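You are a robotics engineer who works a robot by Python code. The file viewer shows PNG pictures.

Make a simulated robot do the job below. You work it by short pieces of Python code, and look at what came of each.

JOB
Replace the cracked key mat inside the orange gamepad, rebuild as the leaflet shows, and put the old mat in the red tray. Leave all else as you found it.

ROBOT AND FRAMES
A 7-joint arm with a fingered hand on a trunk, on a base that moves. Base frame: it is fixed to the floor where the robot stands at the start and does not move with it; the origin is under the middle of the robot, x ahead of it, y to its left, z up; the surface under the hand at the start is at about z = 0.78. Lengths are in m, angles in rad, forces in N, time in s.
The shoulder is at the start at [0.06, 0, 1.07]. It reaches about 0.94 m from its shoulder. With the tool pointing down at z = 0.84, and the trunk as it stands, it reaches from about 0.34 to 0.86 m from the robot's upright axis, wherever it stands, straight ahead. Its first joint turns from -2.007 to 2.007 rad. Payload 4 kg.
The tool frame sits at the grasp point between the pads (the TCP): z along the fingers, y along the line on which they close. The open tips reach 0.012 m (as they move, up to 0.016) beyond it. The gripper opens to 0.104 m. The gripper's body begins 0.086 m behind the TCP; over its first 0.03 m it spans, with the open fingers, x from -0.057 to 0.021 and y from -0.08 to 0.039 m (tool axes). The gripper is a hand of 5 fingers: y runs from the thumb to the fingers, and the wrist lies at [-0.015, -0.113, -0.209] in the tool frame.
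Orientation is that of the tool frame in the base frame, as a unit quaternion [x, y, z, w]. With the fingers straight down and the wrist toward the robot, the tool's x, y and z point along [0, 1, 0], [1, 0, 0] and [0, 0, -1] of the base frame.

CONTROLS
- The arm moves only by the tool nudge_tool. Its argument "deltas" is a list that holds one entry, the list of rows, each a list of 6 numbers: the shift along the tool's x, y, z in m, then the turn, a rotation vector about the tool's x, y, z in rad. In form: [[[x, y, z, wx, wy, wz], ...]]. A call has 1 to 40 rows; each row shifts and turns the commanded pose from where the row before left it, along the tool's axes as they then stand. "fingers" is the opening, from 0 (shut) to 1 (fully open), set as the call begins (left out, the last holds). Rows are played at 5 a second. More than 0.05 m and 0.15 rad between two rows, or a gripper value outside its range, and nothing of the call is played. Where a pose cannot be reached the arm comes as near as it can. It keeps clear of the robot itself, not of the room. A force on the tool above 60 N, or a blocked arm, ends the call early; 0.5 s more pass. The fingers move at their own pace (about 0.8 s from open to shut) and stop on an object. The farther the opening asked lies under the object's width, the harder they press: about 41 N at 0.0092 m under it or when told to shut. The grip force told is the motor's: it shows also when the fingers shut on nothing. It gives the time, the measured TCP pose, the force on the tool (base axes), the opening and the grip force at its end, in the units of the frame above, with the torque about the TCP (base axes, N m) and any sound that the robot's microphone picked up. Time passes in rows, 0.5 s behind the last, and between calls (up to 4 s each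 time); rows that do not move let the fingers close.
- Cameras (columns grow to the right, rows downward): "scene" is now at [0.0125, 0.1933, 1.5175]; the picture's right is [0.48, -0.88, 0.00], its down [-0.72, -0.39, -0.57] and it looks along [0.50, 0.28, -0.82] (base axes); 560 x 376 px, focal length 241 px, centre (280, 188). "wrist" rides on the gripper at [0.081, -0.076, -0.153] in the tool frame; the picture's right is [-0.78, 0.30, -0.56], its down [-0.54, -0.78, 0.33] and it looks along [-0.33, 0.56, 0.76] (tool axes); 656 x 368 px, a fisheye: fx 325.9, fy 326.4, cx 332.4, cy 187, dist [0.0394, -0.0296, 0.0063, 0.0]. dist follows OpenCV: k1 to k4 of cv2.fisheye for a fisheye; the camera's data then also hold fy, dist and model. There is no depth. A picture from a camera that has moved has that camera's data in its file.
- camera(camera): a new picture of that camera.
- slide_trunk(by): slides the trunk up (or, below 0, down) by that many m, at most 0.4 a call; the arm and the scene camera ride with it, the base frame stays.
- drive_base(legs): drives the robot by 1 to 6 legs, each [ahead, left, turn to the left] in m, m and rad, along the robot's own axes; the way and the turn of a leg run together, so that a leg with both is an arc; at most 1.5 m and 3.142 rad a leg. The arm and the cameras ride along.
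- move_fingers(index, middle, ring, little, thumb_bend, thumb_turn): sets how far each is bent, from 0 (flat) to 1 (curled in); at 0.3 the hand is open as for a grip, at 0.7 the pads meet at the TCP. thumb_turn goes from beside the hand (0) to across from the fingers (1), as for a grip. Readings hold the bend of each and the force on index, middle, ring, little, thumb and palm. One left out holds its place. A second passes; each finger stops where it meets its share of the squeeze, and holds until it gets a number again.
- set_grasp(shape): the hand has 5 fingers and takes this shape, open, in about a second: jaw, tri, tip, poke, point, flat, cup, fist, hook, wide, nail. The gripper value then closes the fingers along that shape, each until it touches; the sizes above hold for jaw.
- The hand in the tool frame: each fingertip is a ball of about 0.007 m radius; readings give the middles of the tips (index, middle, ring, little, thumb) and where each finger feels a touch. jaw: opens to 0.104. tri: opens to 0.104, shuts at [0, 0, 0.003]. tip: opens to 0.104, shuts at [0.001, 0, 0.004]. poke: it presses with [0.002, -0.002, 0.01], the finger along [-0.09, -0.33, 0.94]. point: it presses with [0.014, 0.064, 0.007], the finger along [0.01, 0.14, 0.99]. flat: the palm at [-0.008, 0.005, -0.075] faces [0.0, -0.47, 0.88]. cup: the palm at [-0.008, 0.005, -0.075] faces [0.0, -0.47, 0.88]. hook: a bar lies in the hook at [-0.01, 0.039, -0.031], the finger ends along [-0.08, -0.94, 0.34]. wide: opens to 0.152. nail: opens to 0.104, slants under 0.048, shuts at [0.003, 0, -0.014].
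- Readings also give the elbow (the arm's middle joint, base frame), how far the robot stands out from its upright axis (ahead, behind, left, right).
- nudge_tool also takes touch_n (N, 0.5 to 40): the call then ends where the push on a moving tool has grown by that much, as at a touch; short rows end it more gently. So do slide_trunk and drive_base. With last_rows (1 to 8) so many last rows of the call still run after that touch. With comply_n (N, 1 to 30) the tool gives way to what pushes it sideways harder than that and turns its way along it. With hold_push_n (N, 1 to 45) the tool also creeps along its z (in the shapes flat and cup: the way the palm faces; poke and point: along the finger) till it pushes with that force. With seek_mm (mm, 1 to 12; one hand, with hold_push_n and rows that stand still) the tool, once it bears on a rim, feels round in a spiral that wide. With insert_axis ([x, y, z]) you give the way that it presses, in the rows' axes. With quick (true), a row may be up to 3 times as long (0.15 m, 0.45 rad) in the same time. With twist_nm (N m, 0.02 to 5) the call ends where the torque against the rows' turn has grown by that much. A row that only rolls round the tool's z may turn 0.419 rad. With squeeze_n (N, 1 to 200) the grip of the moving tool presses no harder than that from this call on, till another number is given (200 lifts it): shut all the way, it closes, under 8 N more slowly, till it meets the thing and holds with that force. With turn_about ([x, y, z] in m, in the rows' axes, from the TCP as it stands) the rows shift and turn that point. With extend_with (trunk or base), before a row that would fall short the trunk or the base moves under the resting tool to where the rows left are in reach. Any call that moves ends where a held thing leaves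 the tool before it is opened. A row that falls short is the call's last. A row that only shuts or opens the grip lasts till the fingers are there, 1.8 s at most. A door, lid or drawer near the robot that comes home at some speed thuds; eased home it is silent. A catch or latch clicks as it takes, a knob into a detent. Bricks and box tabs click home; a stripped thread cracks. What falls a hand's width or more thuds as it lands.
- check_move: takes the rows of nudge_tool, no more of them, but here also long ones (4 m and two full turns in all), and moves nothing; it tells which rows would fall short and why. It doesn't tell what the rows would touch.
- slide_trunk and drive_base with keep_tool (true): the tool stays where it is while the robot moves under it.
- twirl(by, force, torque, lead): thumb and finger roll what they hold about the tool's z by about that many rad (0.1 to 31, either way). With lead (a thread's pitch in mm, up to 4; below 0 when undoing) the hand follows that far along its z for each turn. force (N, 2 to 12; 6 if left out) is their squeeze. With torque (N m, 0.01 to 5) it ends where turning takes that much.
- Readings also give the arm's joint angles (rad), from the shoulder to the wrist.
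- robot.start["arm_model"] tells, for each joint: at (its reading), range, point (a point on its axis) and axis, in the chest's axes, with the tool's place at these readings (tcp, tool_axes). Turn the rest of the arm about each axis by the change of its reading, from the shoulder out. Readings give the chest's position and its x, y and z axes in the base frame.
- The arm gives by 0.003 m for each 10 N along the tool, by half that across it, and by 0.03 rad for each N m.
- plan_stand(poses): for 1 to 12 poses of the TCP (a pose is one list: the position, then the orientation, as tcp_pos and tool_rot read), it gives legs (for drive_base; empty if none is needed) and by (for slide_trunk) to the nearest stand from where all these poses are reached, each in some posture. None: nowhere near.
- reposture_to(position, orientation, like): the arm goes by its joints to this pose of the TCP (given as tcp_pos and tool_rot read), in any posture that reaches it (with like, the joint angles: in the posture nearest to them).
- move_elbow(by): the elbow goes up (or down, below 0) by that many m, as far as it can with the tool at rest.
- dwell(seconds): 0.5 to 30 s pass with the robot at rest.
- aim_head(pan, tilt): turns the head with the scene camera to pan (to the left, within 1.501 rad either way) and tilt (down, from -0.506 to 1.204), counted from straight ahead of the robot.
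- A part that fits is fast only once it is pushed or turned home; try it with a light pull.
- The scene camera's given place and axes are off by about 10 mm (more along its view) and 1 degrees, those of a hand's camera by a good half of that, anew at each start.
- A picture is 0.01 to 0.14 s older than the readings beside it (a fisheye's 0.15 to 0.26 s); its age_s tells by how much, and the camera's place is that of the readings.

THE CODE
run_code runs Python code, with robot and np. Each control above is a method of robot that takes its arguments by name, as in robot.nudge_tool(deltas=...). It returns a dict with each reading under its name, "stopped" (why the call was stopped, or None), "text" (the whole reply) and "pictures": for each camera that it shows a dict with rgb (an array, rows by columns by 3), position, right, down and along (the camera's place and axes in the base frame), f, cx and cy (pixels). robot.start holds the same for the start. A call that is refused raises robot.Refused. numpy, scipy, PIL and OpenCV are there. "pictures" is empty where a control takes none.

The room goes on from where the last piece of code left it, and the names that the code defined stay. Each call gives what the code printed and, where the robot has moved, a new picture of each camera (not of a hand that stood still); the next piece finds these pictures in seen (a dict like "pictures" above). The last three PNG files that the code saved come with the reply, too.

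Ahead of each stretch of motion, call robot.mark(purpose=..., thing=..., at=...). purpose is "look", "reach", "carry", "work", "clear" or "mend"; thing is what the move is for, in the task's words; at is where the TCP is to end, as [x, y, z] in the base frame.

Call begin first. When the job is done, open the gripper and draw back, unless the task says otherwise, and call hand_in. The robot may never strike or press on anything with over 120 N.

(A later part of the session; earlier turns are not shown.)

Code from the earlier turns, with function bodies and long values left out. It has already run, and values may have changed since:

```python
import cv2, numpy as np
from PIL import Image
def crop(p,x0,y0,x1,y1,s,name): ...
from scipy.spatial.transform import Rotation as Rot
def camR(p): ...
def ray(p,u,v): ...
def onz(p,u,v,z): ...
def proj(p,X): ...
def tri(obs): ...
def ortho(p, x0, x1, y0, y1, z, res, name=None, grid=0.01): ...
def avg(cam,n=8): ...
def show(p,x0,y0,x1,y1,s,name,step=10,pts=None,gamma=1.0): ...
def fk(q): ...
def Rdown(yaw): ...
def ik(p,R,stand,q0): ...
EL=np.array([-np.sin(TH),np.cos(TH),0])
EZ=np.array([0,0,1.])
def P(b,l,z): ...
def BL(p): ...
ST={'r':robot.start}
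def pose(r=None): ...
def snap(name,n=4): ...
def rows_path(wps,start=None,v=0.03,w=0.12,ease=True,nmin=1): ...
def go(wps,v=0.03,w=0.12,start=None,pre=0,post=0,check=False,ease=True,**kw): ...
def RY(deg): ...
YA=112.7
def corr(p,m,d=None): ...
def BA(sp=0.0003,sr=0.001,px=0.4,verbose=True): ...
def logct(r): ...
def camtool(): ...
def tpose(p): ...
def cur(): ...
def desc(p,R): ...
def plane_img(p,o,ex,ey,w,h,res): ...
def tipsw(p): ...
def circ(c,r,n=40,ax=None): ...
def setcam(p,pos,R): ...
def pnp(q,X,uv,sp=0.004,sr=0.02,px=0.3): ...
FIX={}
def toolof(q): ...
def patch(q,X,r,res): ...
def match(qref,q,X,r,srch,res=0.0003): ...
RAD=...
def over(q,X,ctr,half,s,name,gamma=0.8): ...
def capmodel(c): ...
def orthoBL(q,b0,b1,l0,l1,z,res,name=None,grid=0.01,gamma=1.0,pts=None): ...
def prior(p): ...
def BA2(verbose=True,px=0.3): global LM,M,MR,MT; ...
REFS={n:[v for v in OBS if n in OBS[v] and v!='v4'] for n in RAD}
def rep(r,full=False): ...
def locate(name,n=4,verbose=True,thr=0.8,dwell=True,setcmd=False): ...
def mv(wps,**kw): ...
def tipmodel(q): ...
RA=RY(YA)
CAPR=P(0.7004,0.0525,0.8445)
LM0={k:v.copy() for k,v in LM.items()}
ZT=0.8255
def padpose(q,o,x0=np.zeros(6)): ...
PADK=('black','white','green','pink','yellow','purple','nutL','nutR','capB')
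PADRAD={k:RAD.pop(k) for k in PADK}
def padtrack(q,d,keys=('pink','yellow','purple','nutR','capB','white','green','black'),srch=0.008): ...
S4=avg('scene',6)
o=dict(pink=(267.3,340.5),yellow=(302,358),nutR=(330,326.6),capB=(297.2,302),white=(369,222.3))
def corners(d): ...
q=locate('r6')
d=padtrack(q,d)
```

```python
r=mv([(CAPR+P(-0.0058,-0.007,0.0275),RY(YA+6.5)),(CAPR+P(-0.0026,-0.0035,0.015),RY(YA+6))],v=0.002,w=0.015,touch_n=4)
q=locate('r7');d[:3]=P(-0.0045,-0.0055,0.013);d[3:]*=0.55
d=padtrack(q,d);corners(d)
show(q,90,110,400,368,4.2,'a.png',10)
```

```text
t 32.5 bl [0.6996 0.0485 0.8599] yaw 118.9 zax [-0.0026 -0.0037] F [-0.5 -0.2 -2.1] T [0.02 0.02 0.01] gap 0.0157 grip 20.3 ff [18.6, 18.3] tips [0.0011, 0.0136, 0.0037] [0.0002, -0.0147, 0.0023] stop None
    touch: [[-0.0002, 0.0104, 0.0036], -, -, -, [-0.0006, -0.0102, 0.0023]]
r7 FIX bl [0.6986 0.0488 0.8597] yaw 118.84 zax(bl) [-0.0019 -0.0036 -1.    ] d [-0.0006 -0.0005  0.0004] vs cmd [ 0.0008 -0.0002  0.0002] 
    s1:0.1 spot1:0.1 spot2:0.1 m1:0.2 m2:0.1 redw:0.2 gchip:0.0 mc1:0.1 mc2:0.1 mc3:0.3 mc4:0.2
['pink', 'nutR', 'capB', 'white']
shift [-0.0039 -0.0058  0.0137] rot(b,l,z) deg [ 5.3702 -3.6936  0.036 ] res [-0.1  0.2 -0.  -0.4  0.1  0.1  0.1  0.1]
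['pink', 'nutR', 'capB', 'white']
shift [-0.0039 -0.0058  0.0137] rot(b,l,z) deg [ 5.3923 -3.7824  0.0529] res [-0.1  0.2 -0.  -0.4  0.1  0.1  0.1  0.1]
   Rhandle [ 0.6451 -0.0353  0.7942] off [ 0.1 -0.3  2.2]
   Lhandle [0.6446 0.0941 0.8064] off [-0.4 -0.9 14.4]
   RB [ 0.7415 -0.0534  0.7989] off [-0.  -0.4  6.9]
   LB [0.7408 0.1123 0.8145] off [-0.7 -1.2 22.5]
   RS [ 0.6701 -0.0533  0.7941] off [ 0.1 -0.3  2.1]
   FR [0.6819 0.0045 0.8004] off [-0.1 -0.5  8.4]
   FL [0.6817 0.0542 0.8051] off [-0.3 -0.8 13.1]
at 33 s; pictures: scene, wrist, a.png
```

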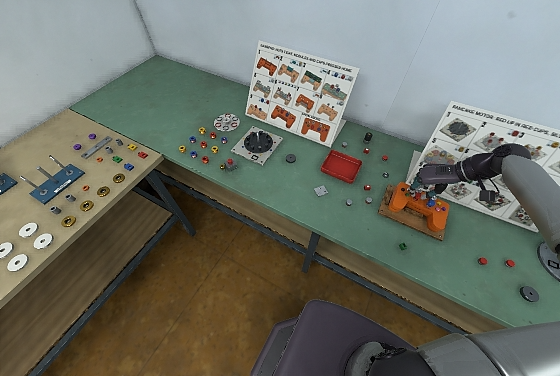

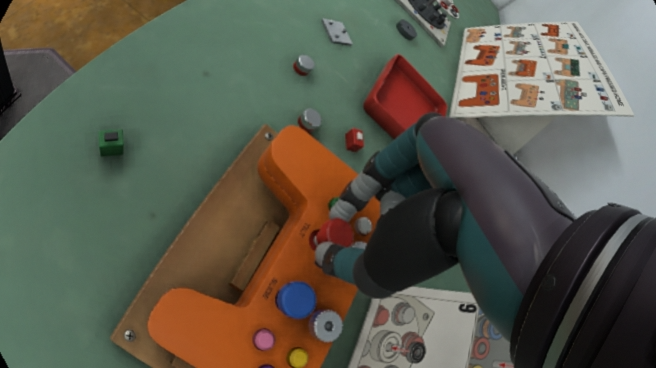

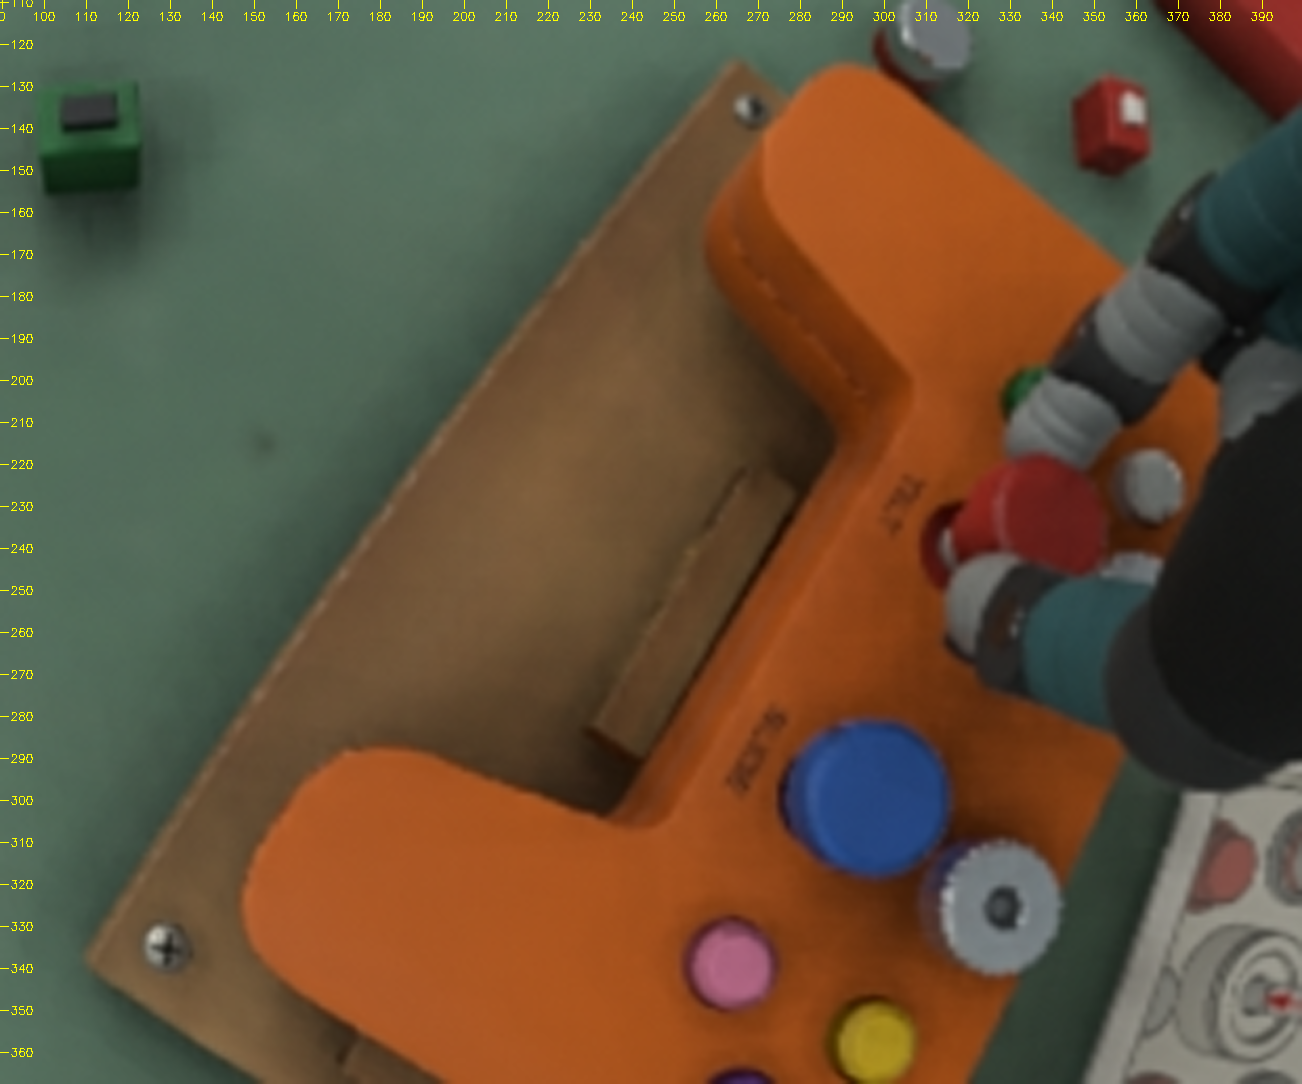

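```python
r=mv([(CAPR+P(-0.0003,-0.0002,0.002),RY(YA+5.5))],v=0.002,w=0.015,touch_n=5)
q=locate('r8');d[:]=0
d=padtrack(q,d);corners(d);print(ST['r']['wrist_force'])
show(q,90,110,400,368,4.2,'a.png',10)
over(q,[circ(LM0['capR'],0.0102)],CAPR,45,12,'b.png')
```

```text
t 35.2 bl [0.7012 0.0517 0.8463] yaw 118.2 zax [-0.0048 -0.0053] F [-0.4  0.9 -2.3] T [ 0.    0.01 -0.02] gap 0.0154 grip 20.0 ff [17.2, 16.8] tips [0.0011, 0.0136, 0.0037] [0.0002, -0.0147, 0.0023] stop None
    touch: [[-0.0002, 0.0097, 0.0042], -, -, -, [-0.0011, -0.0108, 0.0022]]
r8 FIX bl [0.7002 0.0521 0.8466] yaw 118.31 zax(bl) [-0.0046 -0.004  -1.    ] d [-0.0004  0.      0.0003] vs cmd [ 0.0001 -0.0002  0.0001] 
    s1:0.0 spot1:0.2 spot2:0.1 m1:0.7 m2:0.3 redw:0.3 gchip:0.1 mc1:0.2 mc2:0.1 mc3:0.0 mc4:0.2
['pink', 'nutR', 'capB', 'white']
shift [ 0.0001 -0.0002  0.0006] rot(b,l,z) deg [-0.1358 -0.0668 -0.6067] res [-0.2  0.2  0.  -0.5  0.1  0.2  0.1  0.1]
['pink', 'nutR', 'capB', 'white']
shift [ 0.0001 -0.0002  0.0006] rot(b,l,z) deg [-0.1013 -0.0521 -0.5748] res [-0.2  0.2  0.  -0.4  0.1  0.2  0.1  0.1]
   Rhandle [ 0.6443 -0.0347  0.7927] off [-0.7  0.3  0.7]
   Lhandle [0.6456 0.0953 0.7925] off [0.6 0.3 0.5]
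   RB [ 0.7406 -0.0537  0.7928] off [-0.9 -0.7  0.8]
   LB [0.7423 0.1128 0.7925] off [ 0.8 -0.7  0.5]
   RS [ 0.6691 -0.0529  0.7928] off [-0.9  0.1  0.8]
   FR [0.6817 0.0049 0.7927] off [-0.3 -0.1  0.7]
   FL [0.6822 0.0549 0.7926] off [ 0.2 -0.1  0.6]
[0.7, -0.7, -2.1]
at 36 s; pictures: scene, wrist, a.png, b.png
```

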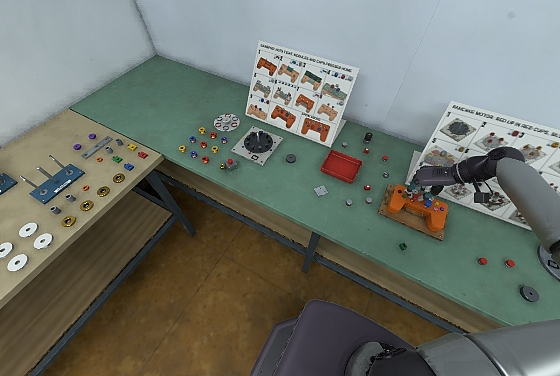

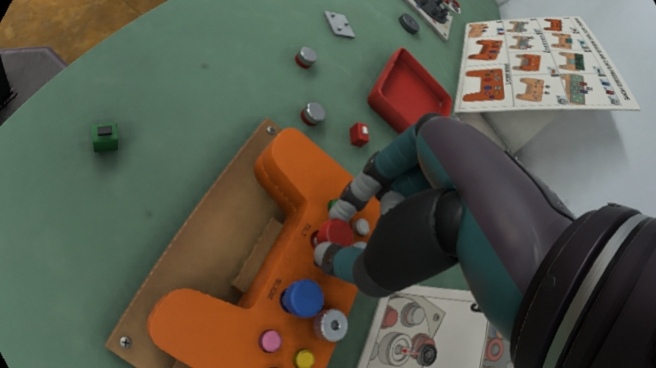

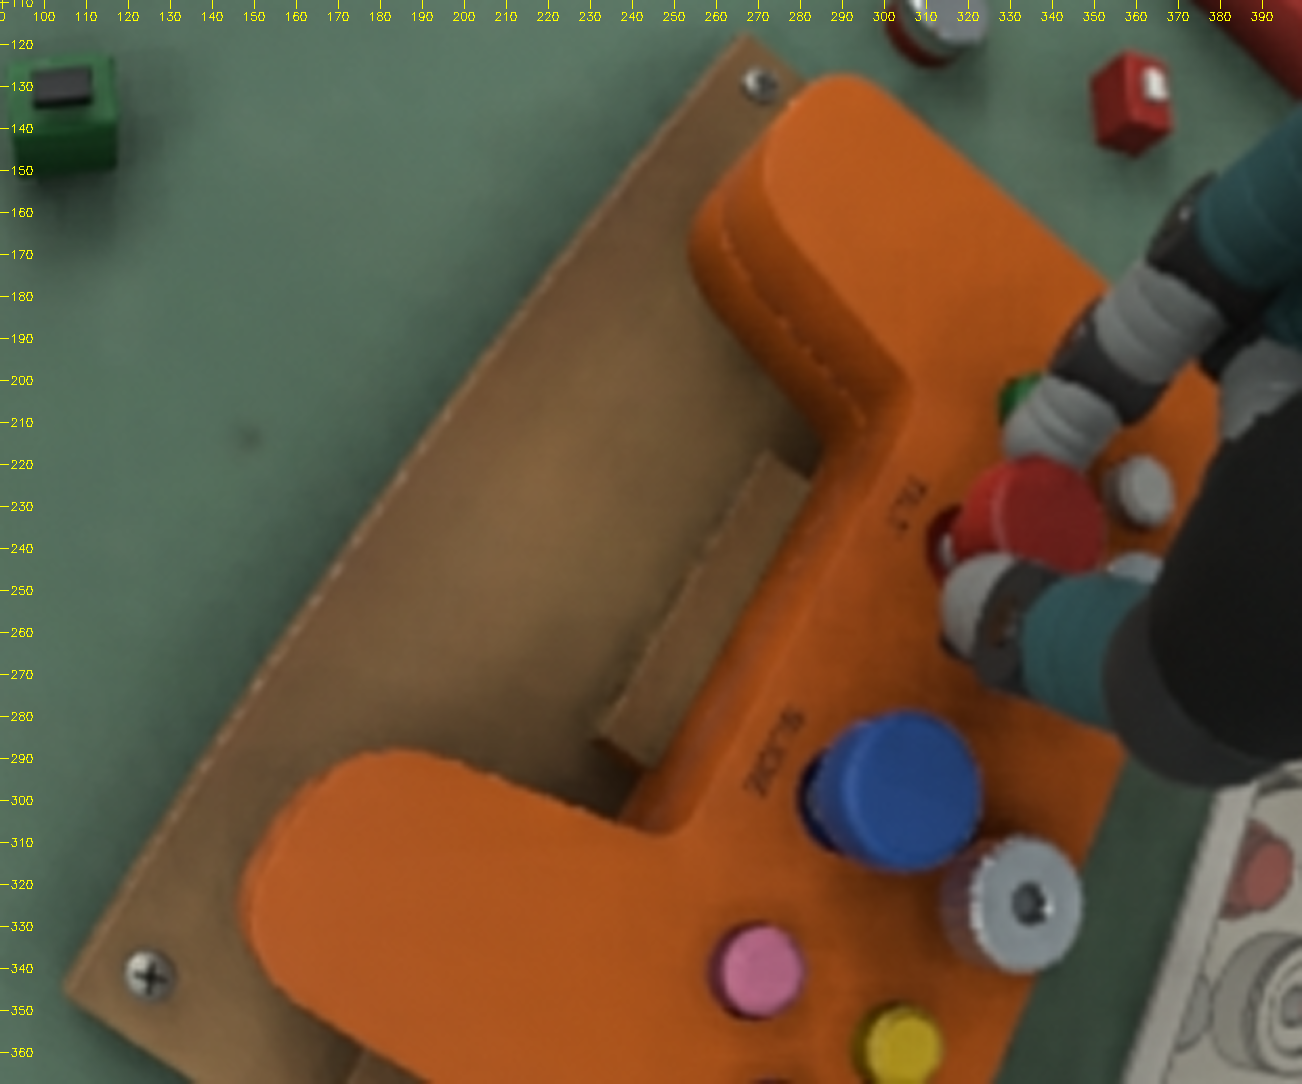

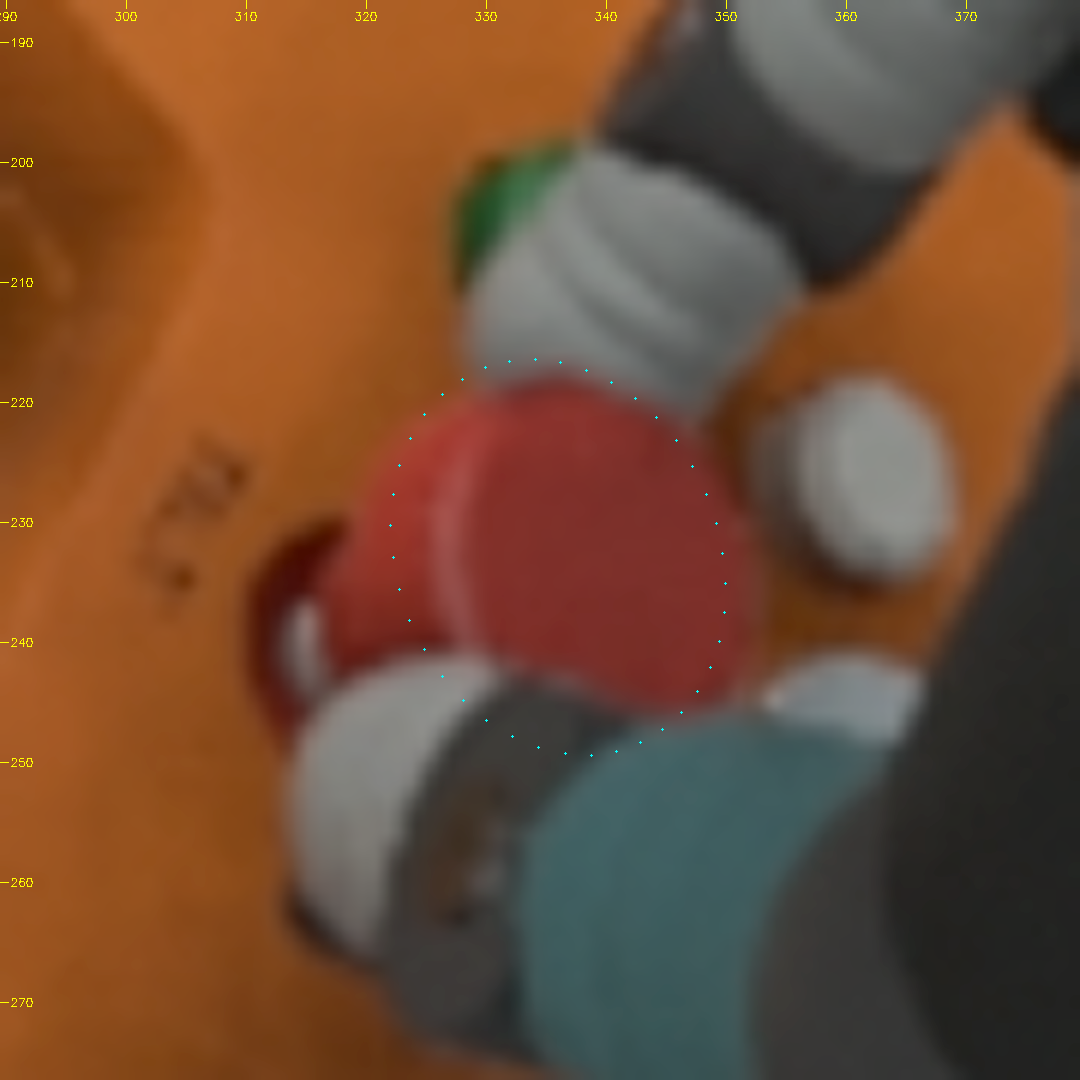

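```python
ims=[orthoBL(FIX[v],0.686,0.726,0.035,0.075,ZT,0.0001,None,0.005,gamma=0.6) for v in ('r1','r2','r8','v4c','v3','start')]
Image.fromarray(np.vstack([np.hstack(ims[:3]),np.hstack(ims[3:])])).save('a.png')
ims=[show(FIX[v],300,212,356,260,8,None,10,gamma=0.6) for v in ('r2','r3','r5','r6','r7','r8')]
Image.fromarray(np.vstack([np.hstack(ims[:3]),np.hstack(ims[3:])])).save('b.png')
```

```text
at 36 s; pictures: a.png, b.png
```

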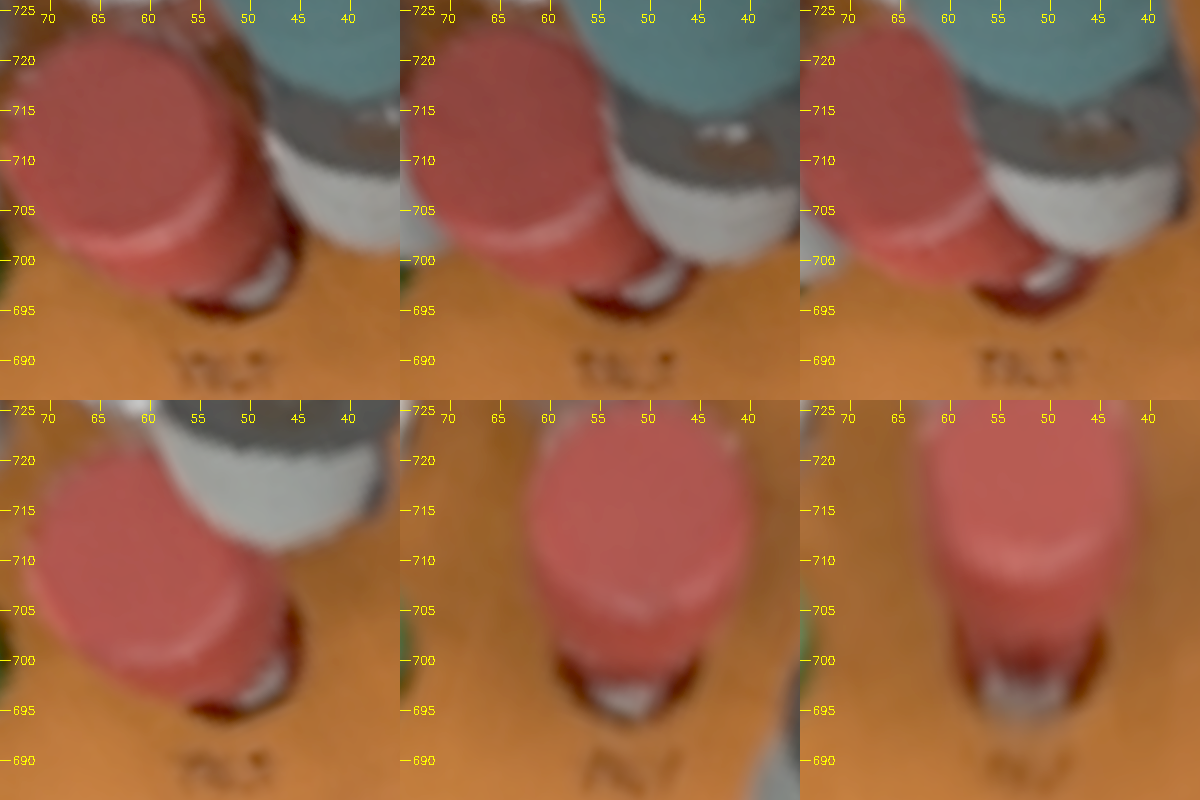

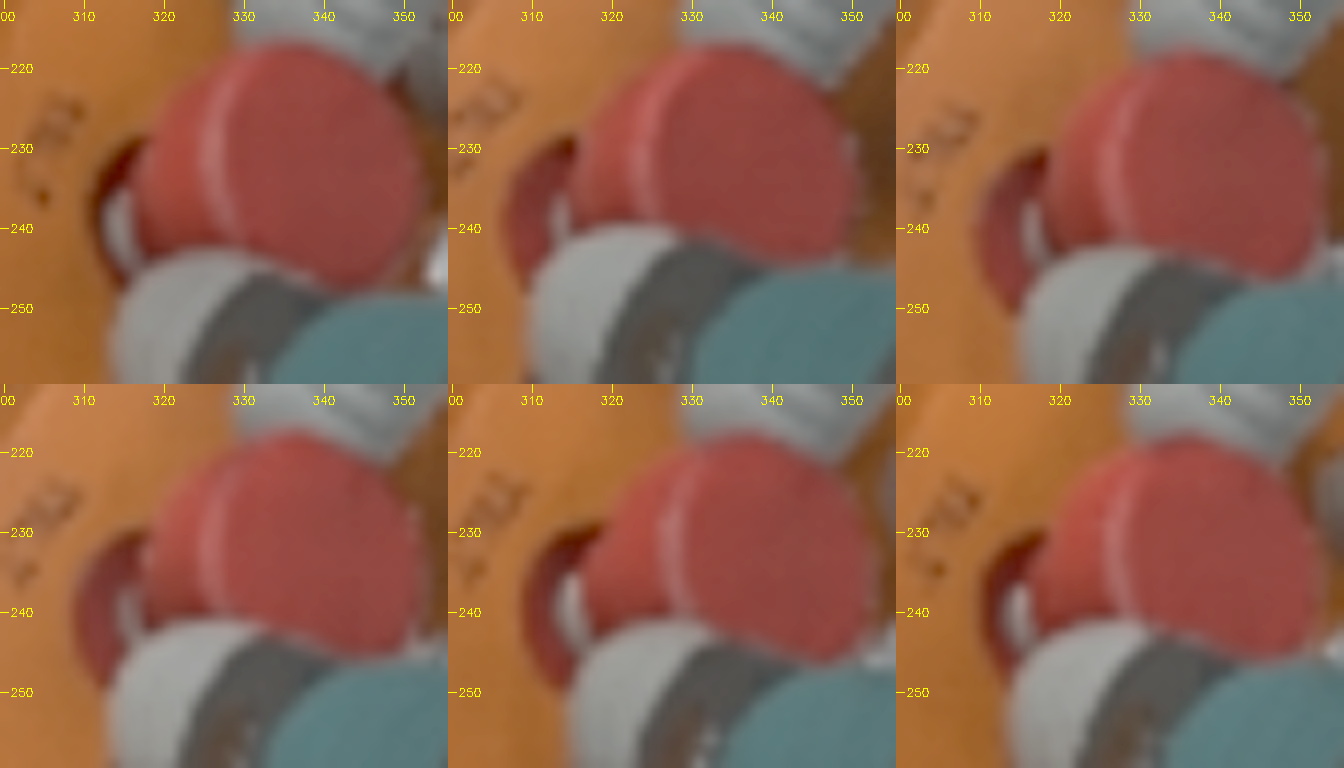

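```python
def tilt(R,deg,ax=EL): return Rot.from_rotvec(ax*np.radians(deg)).as_matrix()@R
RT=tilt(RA,14)
PINR=P(0.7006,0.0527,0.8415)
def at(pt,R,off=(0,0,0.0035)): return (pt-R@np.array(off),R)
robot.mark(purpose='mend',thing='red cap',at=at(PINR,RT)[0].tolist())
mv([(CAPR+P(0,0,0.0003),RY(YA+5.5))],v=0.002,touch_n=4)
mv([at(PINR,RT)],fingers=0.24,pre=2,w=0.06,touch_n=5)
q=locate('r9');d=padtrack(q,np.zeros(6))
print(ST['r']['joint angles'])
over(q,[circ(LM0['capR'],0.0102)]+tipmodel(q),CAPR,55,10,'b.png')
```

```text
t 36.7 bl [0.7013 0.051  0.8456] yaw 118.2 zax [-0.0046 -0.0034] F [ 0.4  0.2 -0.6] T [ 0.   -0.02 -0.01] gap 0.0153 grip 19.9 ff [17.7, 17.1] tips [0.0011, 0.0136, 0.0037] [0.0013, -0.0151, 0.0023] stop None
    touch: [[0.0003, 0.0105, 0.0046], -, -, -, [0.0004, -0.0107, 0.0021]]
t 39.5 bl [0.7036 0.0519 0.8441] yaw 112.7 zax [-0.2373 -0.0009] F [ 0.8  0.1 -0.1] T [-0.02 -0.03  0.01] gap 0.0251 grip 0.1 ff [0.1, 0.0] tips [0.0002, 0.0201, 0.0047] [-0.0001, -0.0202, 0.0025] stop None
r9 FIX bl [0.7024 0.0524 0.8443] yaw 112.66 zax(bl) [-0.2407 -0.0014 -0.9706] d [-0.0002  0.0006 -0.0002] vs cmd [ 0.0009 -0.0003 -0.0006] 
    spot1:0.1 spot2:0.1 m1:0.8 m2:0.4 redw:0.2 gchip:0.1 mc1:0.0 mc2:0.2 mc3:0.3 mc4:0.6
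['pink', 'nutR', 'capB']
shift [ 0.0018  0.0006 -0.0044] rot(b,l,z) deg [-1.637  -2.9672 -1.7836] res [ 0.  0.  0.  0.  0. -0.]
['pink', 'nutR', 'capB']
shift [ 0.0018  0.0007 -0.0045] rot(b,l,z) deg [-1.8861 -3.2301 -1.8838] res [ 0.  0. -0.  0. -0. -0.]
[0.646, 1.457, 1.279, 0.986, -0.623, 1.442, -1.304]
at 40 s; pictures: scene, wrist, b.png
```

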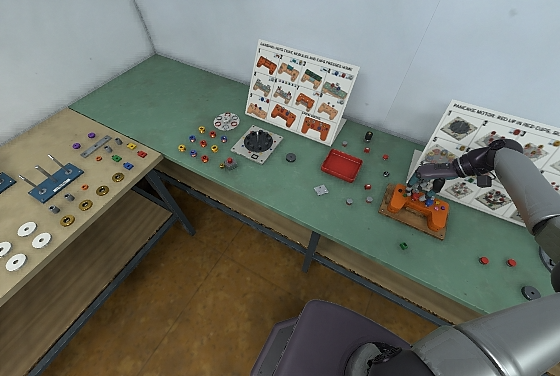

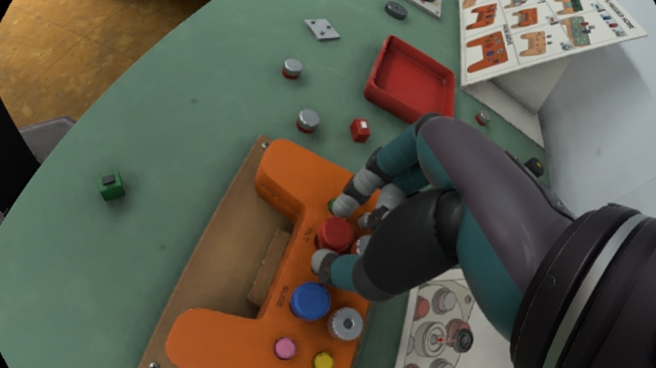

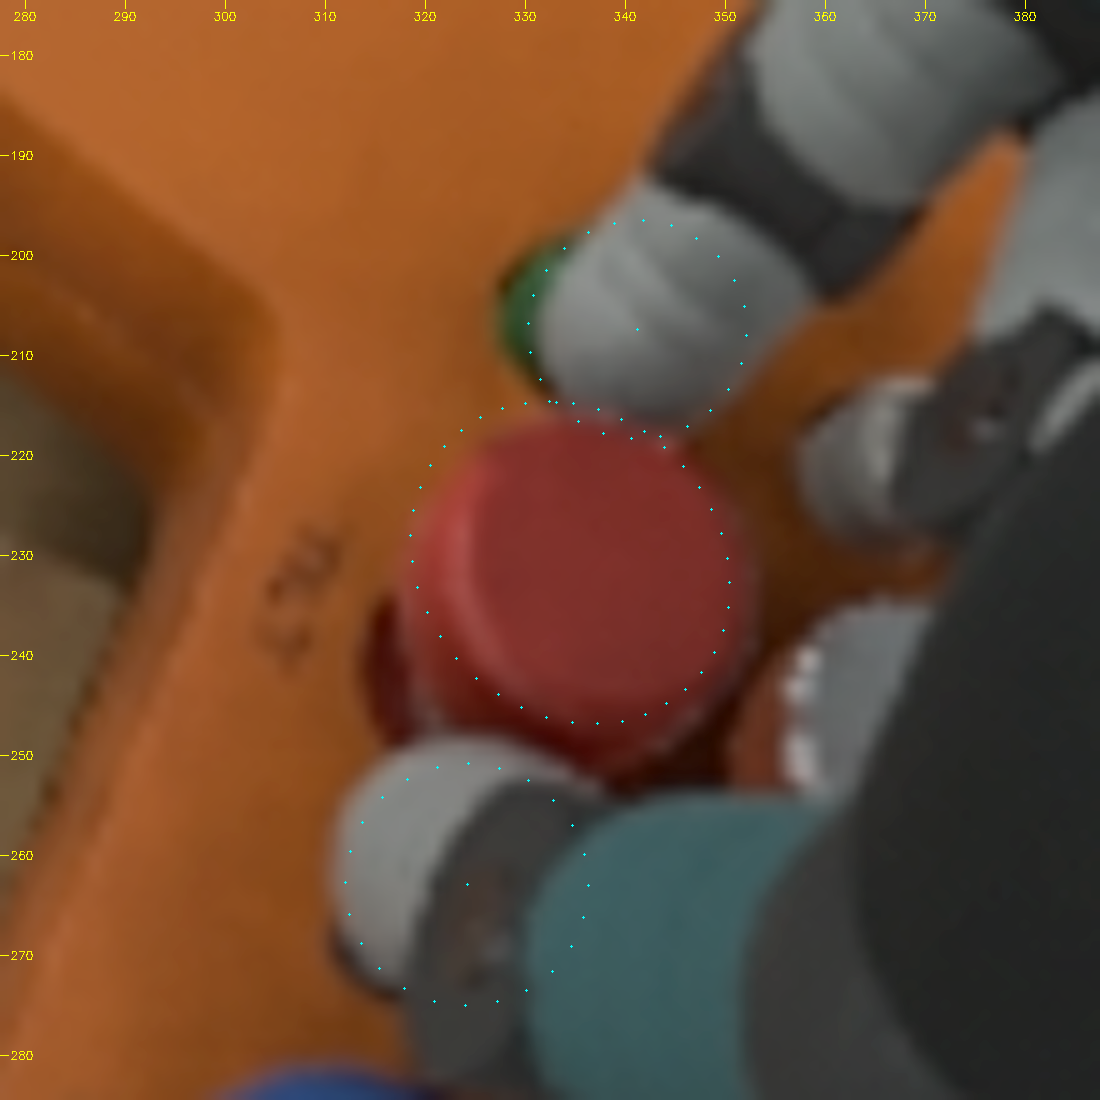

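```python
robot.mark(purpose='work',thing='red cap',at=(at(PINR,RT)[0]+0.006*EZ).tolist())
mv([at(PINR,RT)],fingers=0.0,squeeze_n=20,post=5)
r=rep(robot.move_fingers(ring=0.8))
def tw(r,t=None,R=None):
    if t is None:t,R=ST['cmd']
    print('bend',r['bend'],'ff',r['finger forces'],'F',r['wrist_force']);print(np.array([BL(t+R@np.array(x)) for x in r['fingertips']]))
tw(r);print(r['fingertips'])
```

```text
t 41.9 bl [0.7034 0.0516 0.8436] yaw 112.7 zax [-0.2392 -0.0005] F [ 0.4  0.3 -0.2] T [-0.   -0.01 -0.02] gap 0.0149 grip 20.1 ff [18.4, 18.9] tips [0.0006, 0.014, 0.0035] [-0.0009, -0.0158, 0.0021] stop None
    mean force: [0.09, -0.01, 0.07]
    touch: [[0.0015, 0.0098, 0.004], -, -, -, [0.0, -0.0107, 0.0015]]
t 42.8 bl [0.7035 0.0517 0.8436] yaw 112.7 zax [-0.2392 -0.0005] F [ 0.3  0.4 -0.5] T [ 0.01 -0.01 -0.02] gap 0.0142 grip 18.7 ff [18.5, 18.8] tips [0.0006, 0.014, 0.0035] [-0.0009, -0.0158, 0.0021] stop None
    mean force: [0.25, -0.26, 0.15]
    touch: [[0.002, 0.0093, 0.0039], -, -, -, [-0.0005, -0.0114, 0.0014]]
bend [0.65, 1.0, 0.94, 1.0, 0.63, 1.0] ff [18.5, 0.0, 0.1, 0.0, 18.8, 0.0] F [0.1, 0.5, -0.5]
[[0.7    0.0667 0.8416]
 [0.7247 0.0512 0.9006]
 [0.7389 0.0453 0.8908]
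 [0.7545 0.0477 0.9038]
 [0.7018 0.0369 0.8426]]
[[0.0006, 0.014, 0.0035], [-0.0091, -0.0015, -0.0597], [-0.0252, -0.0074, -0.0536], [-0.0372, -0.005, -0.07], [-0.0009, -0.0158, 0.0021]]
at 43 s; pictures: scene, wrist
```

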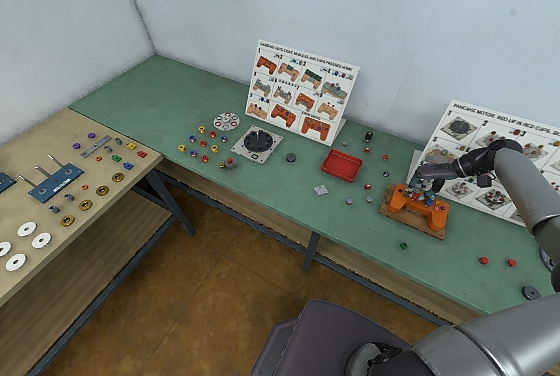

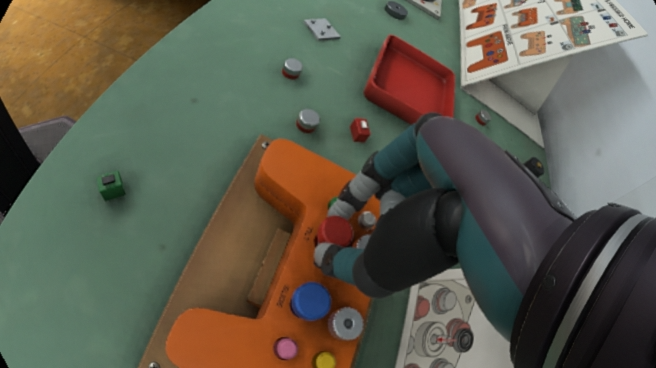

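```python
r=rep(robot.dwell(seconds=1.0));tw(r)
```

```text
t 43.8 bl [0.7035 0.0517 0.8436] yaw 112.7 zax [-0.2392 -0.0005] F [-0.   0.2 -1. ] T [ 0.    0.01 -0.03] gap 0.0142 grip 18.3 ff [18.5, 18.8] tips [0.0006, 0.014, 0.0035] [-0.0009, -0.0158, 0.0021] stop None
    mean force: [0.33, -0.49, 0.02]
    touch: [[0.0021, 0.0099, 0.0036], -, -, -, [0.0002, -0.011, 0.0021]]
bend [0.65, 1.0, 0.92, 1.0, 0.63, 1.0] ff [18.5, 0.0, 0.0, 0.1, 18.8, 0.1] F [-0.1, 0.2, -1.0]
[[0.7    0.0667 0.8416]
 [0.7247 0.0512 0.9006]
 [0.7378 0.0447 0.8877]
 [0.7545 0.0477 0.9038]
 [0.7018 0.0369 0.8426]]
at 44 s; pictures: scene, wrist
```

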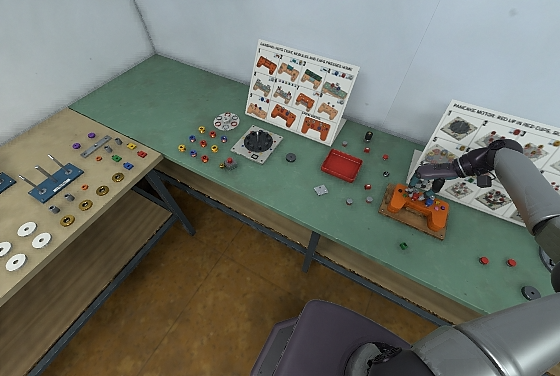

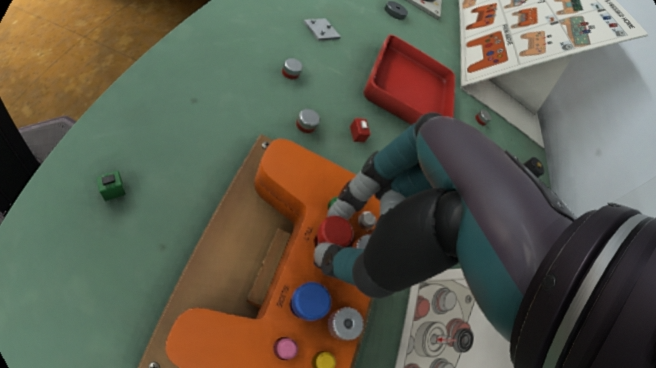

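```python
r=rep(robot.move_fingers(middle=0.88,ring=0.76,little=0.8));tw(r);print(r['fingertips'])
```

```text
t 44.7 bl [0.7035 0.0517 0.8436] yaw 112.7 zax [-0.2392 -0.0005] F [ 1.6 -0.6  0.4] T [ 0.01 -0.03 -0.02] gap 0.0142 grip 18.5 ff [18.4, 18.8] tips [0.0006, 0.014, 0.0035] [-0.0009, -0.0158, 0.0021] stop None
    mean force: [0.16, 0.16, 0.07]
    touch: [[0.0013, 0.0108, 0.0046], -, -, -, [0.0004, -0.0108, 0.0024]]
bend [0.65, 0.96, 0.88, 0.95, 0.63, 1.0] ff [18.4, 0.1, 0.0, 0.0, 18.8, 0.0] F [1.7, 0.1, 0.4]
[[0.7    0.0667 0.8416]
 [0.7222 0.0467 0.8919]
 [0.7356 0.0437 0.8796]
 [0.7525 0.0465 0.8944]
 [0.7018 0.0369 0.8426]]
[[0.0006, 0.014, 0.0035], [-0.0088, -0.006, -0.0506], [-0.0248, -0.009, -0.0419], [-0.0376, -0.0062, -0.0604], [-0.0009, -0.0158, 0.0021]]
at 45 s; pictures: scene, wrist
```

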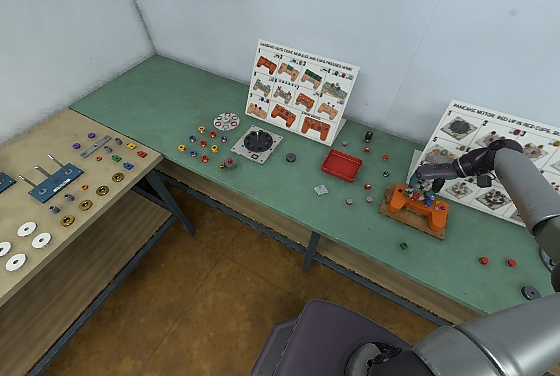

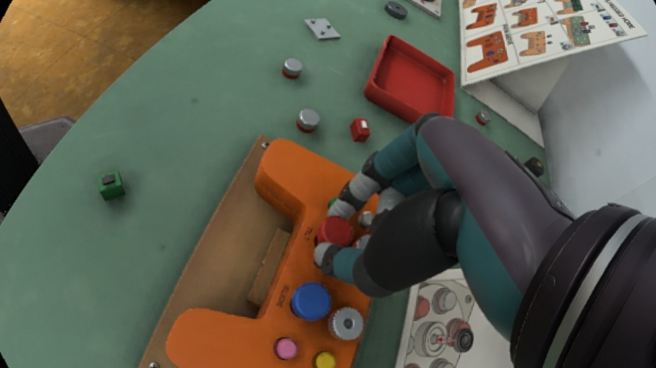

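```python
r=rep(robot.move_fingers(ring=0.64));tw(r);print(r['fingertips'])
```

```text
t 45.7 bl [0.7035 0.0517 0.8436] yaw 112.7 zax [-0.2392 -0.0005] F [ 0.3  0.1 -0.8] T [ 0.03 -0.   -0.03] gap 0.0142 grip 19.2 ff [18.3, 18.7] tips [0.0006, 0.014, 0.0035] [-0.0009, -0.0158, 0.0021] stop None
    mean force: [0.25, -0.36, 0.1]
    touch: [[0.0013, 0.0101, 0.0044], -, -, -, [0.0, -0.0116, 0.0023]]
bend [0.65, 0.91, 0.79, 0.91, 0.63, 1.0] ff [18.3, 0.0, 0.0, 0.0, 18.7, 0.0] F [0.2, 0.2, -0.8]
[[0.7    0.0667 0.8416]
 [0.7201 0.0408 0.8834]
 [0.7331 0.0529 0.8612]
 [0.748  0.0431 0.8881]
 [0.7018 0.0369 0.8426]]
[[0.0006, 0.014, 0.0035], [-0.0088, -0.0119, -0.0419], [-0.0268, 0.0002, -0.0235], [-0.0347, -0.0096, -0.0532], [-0.0009, -0.0158, 0.0021]]
at 46 s; pictures: scene, wrist
```

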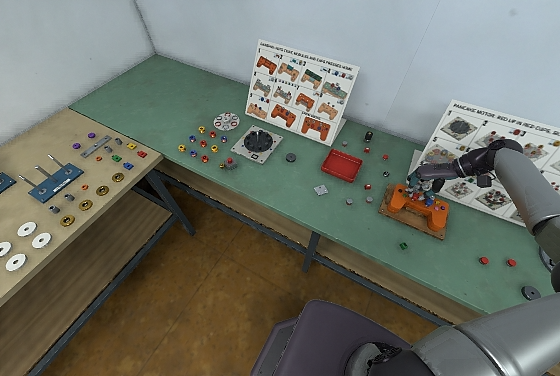

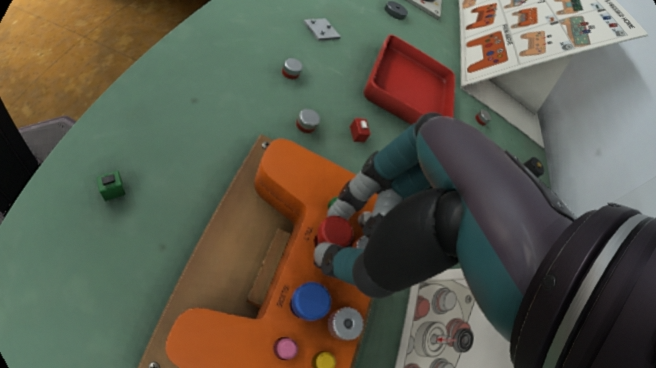

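```python
r=rep(robot.dwell(seconds=1.0));tw(r)
```

```text
t 46.7 bl [0.7035 0.0517 0.8436] yaw 112.7 zax [-0.2392 -0.0005] F [ 0.4 -0.1  0.3] T [-0.    0.02 -0.01] gap 0.0142 grip 18.8 ff [18.5, 18.8] tips [0.0006, 0.014, 0.0035] [-0.0009, -0.0158, 0.0021] stop None
    mean force: [0.37, -0.03, 0.23]
    touch: [[0.0027, 0.01, 0.0038], -, -, -, [-0.0003, -0.0108, 0.0021]]
bend [0.65, 0.91, 0.78, 0.91, 0.63, 1.0] ff [18.5, 0.1, 0.1, 0.1, 18.8, 0.0] F [0.4, 0.1, 0.3]
[[0.7    0.0667 0.8416]
 [0.7195 0.041  0.8827]
 [0.7323 0.053  0.8612]
 [0.748  0.0431 0.8881]
 [0.7018 0.0369 0.8426]]
at 47 s; pictures: scene, wrist
```

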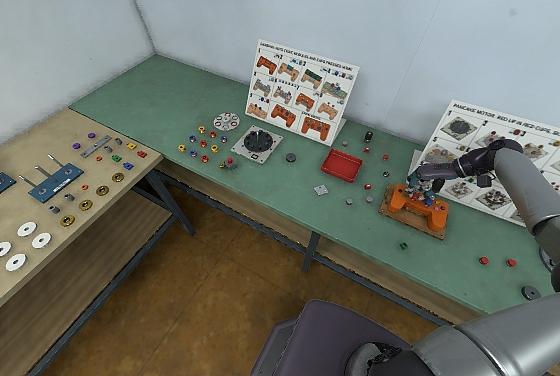

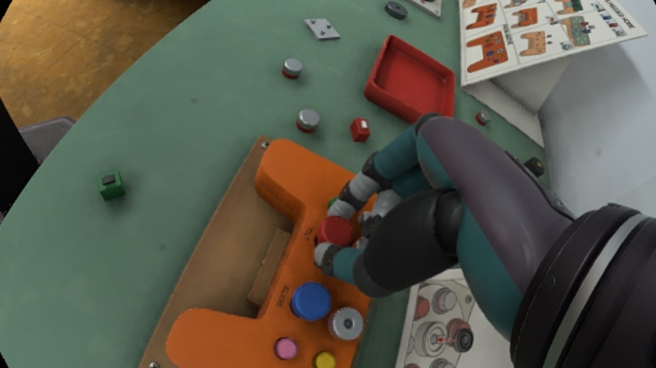

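```python
r=rep(robot.move_fingers(ring=0.54));tw(r);print(r['fingertips'])
```

```text
t 47.7 bl [0.7035 0.0517 0.8436] yaw 112.7 zax [-0.2392 -0.0005] F [-0.2 -0.8  0.9] T [-0.   -0.01 -0.02] gap 0.0142 grip 18.9 ff [18.5, 18.7] tips [0.0006, 0.014, 0.0035] [-0.0009, -0.0158, 0.0021] stop None
    mean force: [0.35, -0.23, -0.05]
    touch: [[0.0021, 0.01, 0.004], -, -, -, [0.0003, -0.0108, 0.002]]
bend [0.65, 0.88, 0.7, 0.87, 0.63, 1.0] ff [18.5, 0.0, 0.0, 0.0, 18.7, 0.1] F [0.1, -0.8, 0.9]
[[0.7    0.0667 0.8416]
 [0.7186 0.0393 0.8764]
 [0.7301 0.0689 0.8489]
 [0.746  0.0423 0.8801]
 [0.7018 0.0369 0.8426]]
[[0.0006, 0.014, 0.0035], [-0.009, -0.0134, -0.0347], [-0.0268, 0.0162, -0.0108], [-0.0347, -0.0104, -0.0449], [-0.0009, -0.0158, 0.0021]]
at 48 s; pictures: scene, wrist
```

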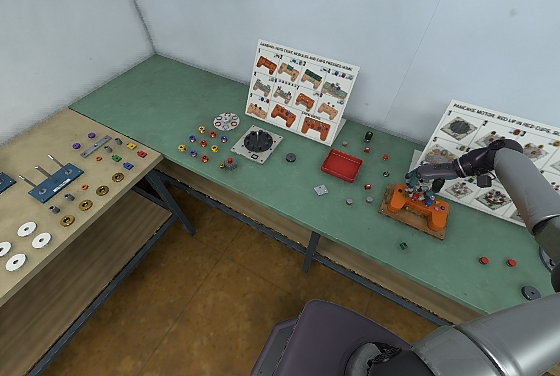

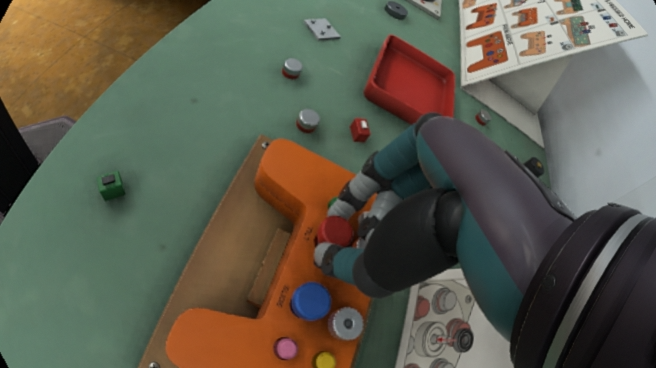

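```python
r=rep(robot.move_fingers(ring=0.62));tw(r);print(r['fingertips'])
```

```text
t 48.9 bl [0.7046 0.0544 0.8464] yaw 113.1 zax [-0.239  -0.0015] F [1.2 3.5 3.4] T [ 0.01 -0.08  0.08] gap 0.0142 grip 21.8 ff [18.6, 19.8] tips [0.0023, 0.013, 0.0045] [-0.0009, -0.0158, 0.0021] stop None
    mean force: [0.2, 1.71, 1.55]
    touch: [[0.0025, 0.0092, 0.0043], -, [-0.027, 0.008, 0.0004], -, [0.0, -0.0115, 0.0028]]
    heard: pop
bend [0.65, 0.88, 0.71, 0.84, 0.62, 1.0] ff [18.6, 0.0, 5.5, 0.1, 19.8, 0.0] F [-0.3, 3.7, 3.4]
[[0.6981 0.0657 0.8411]
 [0.7186 0.0393 0.8764]
 [0.73   0.0639 0.8451]
 [0.7439 0.0417 0.8745]
 [0.7018 0.0369 0.8426]]
[[0.0023, 0.013, 0.0045], [-0.009, -0.0134, -0.0347], [-0.0277, 0.0112, -0.0071], [-0.034, -0.011, -0.039], [-0.0009, -0.0158, 0.0021]]
at 49 s; pictures: scene, wrist
```

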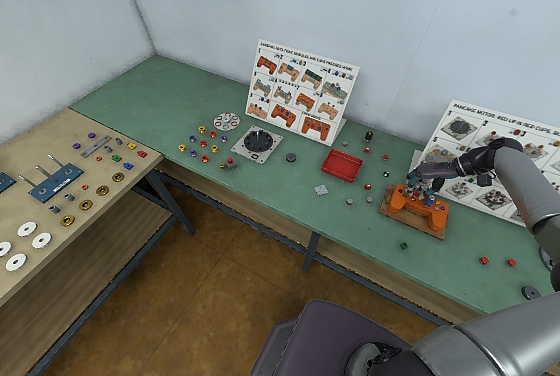

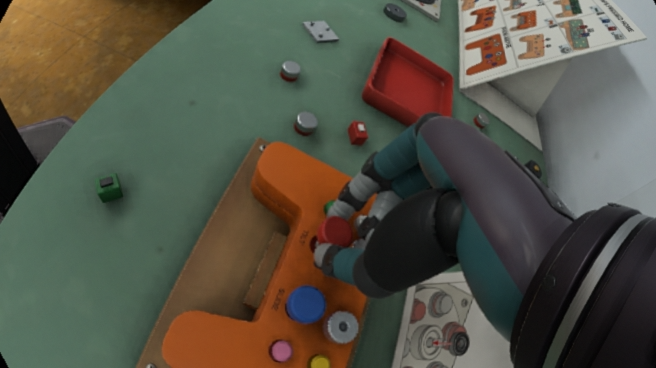

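```python
q=locate('r10');print(ST['r']['text']);d=padtrack(q,np.zeros(6))
ims=[orthoBL(FIX[v],0.686,0.726,0.035,0.075,ZT,0.00008,None,0.005,gamma=0.6) for v in ('r9','r10')]
Image.fromarray(np.hstack(ims)).save('a.png')
over(q,None,CAPR,55,10,'b.png')
```

```text
r10 FIX bl [0.7032 0.0546 0.8468] yaw 112.99 zax(bl) [-0.2394 -0.0011 -0.9709] d [ 0.0001 -0.0007  0.0001] vs cmd [0.0018 0.0019 0.0019] 
    spot1:0.1 spot2:0.3 m1:0.5 m2:0.1 redw:0.3 gchip:0.1 mc1:0.1 mc2:0.0 mc3:0.2 mc4:0.7
time: 49.4
tcp_pos: [0.6289, 0.3221, 0.8464]
tool_rot: [-0.199, 0.973, -0.024, -0.118]
wrist_force: [0.6, 3.5, 2.9]
mean force: [0.93, 3.76, 3.32]
wrist_torque: [0.08, -0.1, 0.09]
finger_gap: 0.014
grip_force: 22.0
shape: fingers
bend: [0.65, 0.88, 0.71, 0.84, 0.62, 1.0]
finger forces: [18.5, 0.0, 5.6, 0.1, 19.6, 0.0]
fingertips: [[0.0023, 0.013, 0.0045], [-0.009, -0.0134, -0.0347], [-0.0277, 0.0112, -0.0071], [-0.034, -0.011, -0.039], [-0.0009, -0.0158, 0.0021]]
touch: [[0.0024, 0.0085, 0.004], -, [-0.0267, 0.0078, 0.0], -, [0.0001, -0.0114, 0.0017]]
joint angles: [0.642, 1.456, 1.283, 0.981, -0.621, 1.447, -1.307]
elbow: [0.4635, 0.0249, 1.1073]
trunk travel left (down, up): [-0.65, 0.34]
robot x, y, heading: [0.0703, 0.0859, 0.392]
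stands out: [0.72, 0.276, 0.276, 0.285]
chest position: [0.0741, 0.0855, 1.0673]
chest axes: [[0.9242, 0.382, -0.002], [-0.382, 0.9242, -0.0002], [0.0018, 0.001, 1.0]]
head pan, tilt: [0.501, 0.956]
['pink', 'nutR', 'capB']
shift [ 0.0021  0.0012 -0.0091] rot(b,l,z) deg [-5.4673 -1.4524 -1.4025] res [0. 0. 0. 0. 0. 0.]
['pink', 'nutR', 'capB']
shift [ 0.0023  0.0013 -0.01  ] rot(b,l,z) deg [-6.7622 -0.9177 -1.585 ] res [-0.  0. -0. -0.  0.  0.]
at 49 s; pictures: scene, wrist, a.png, b.png
```

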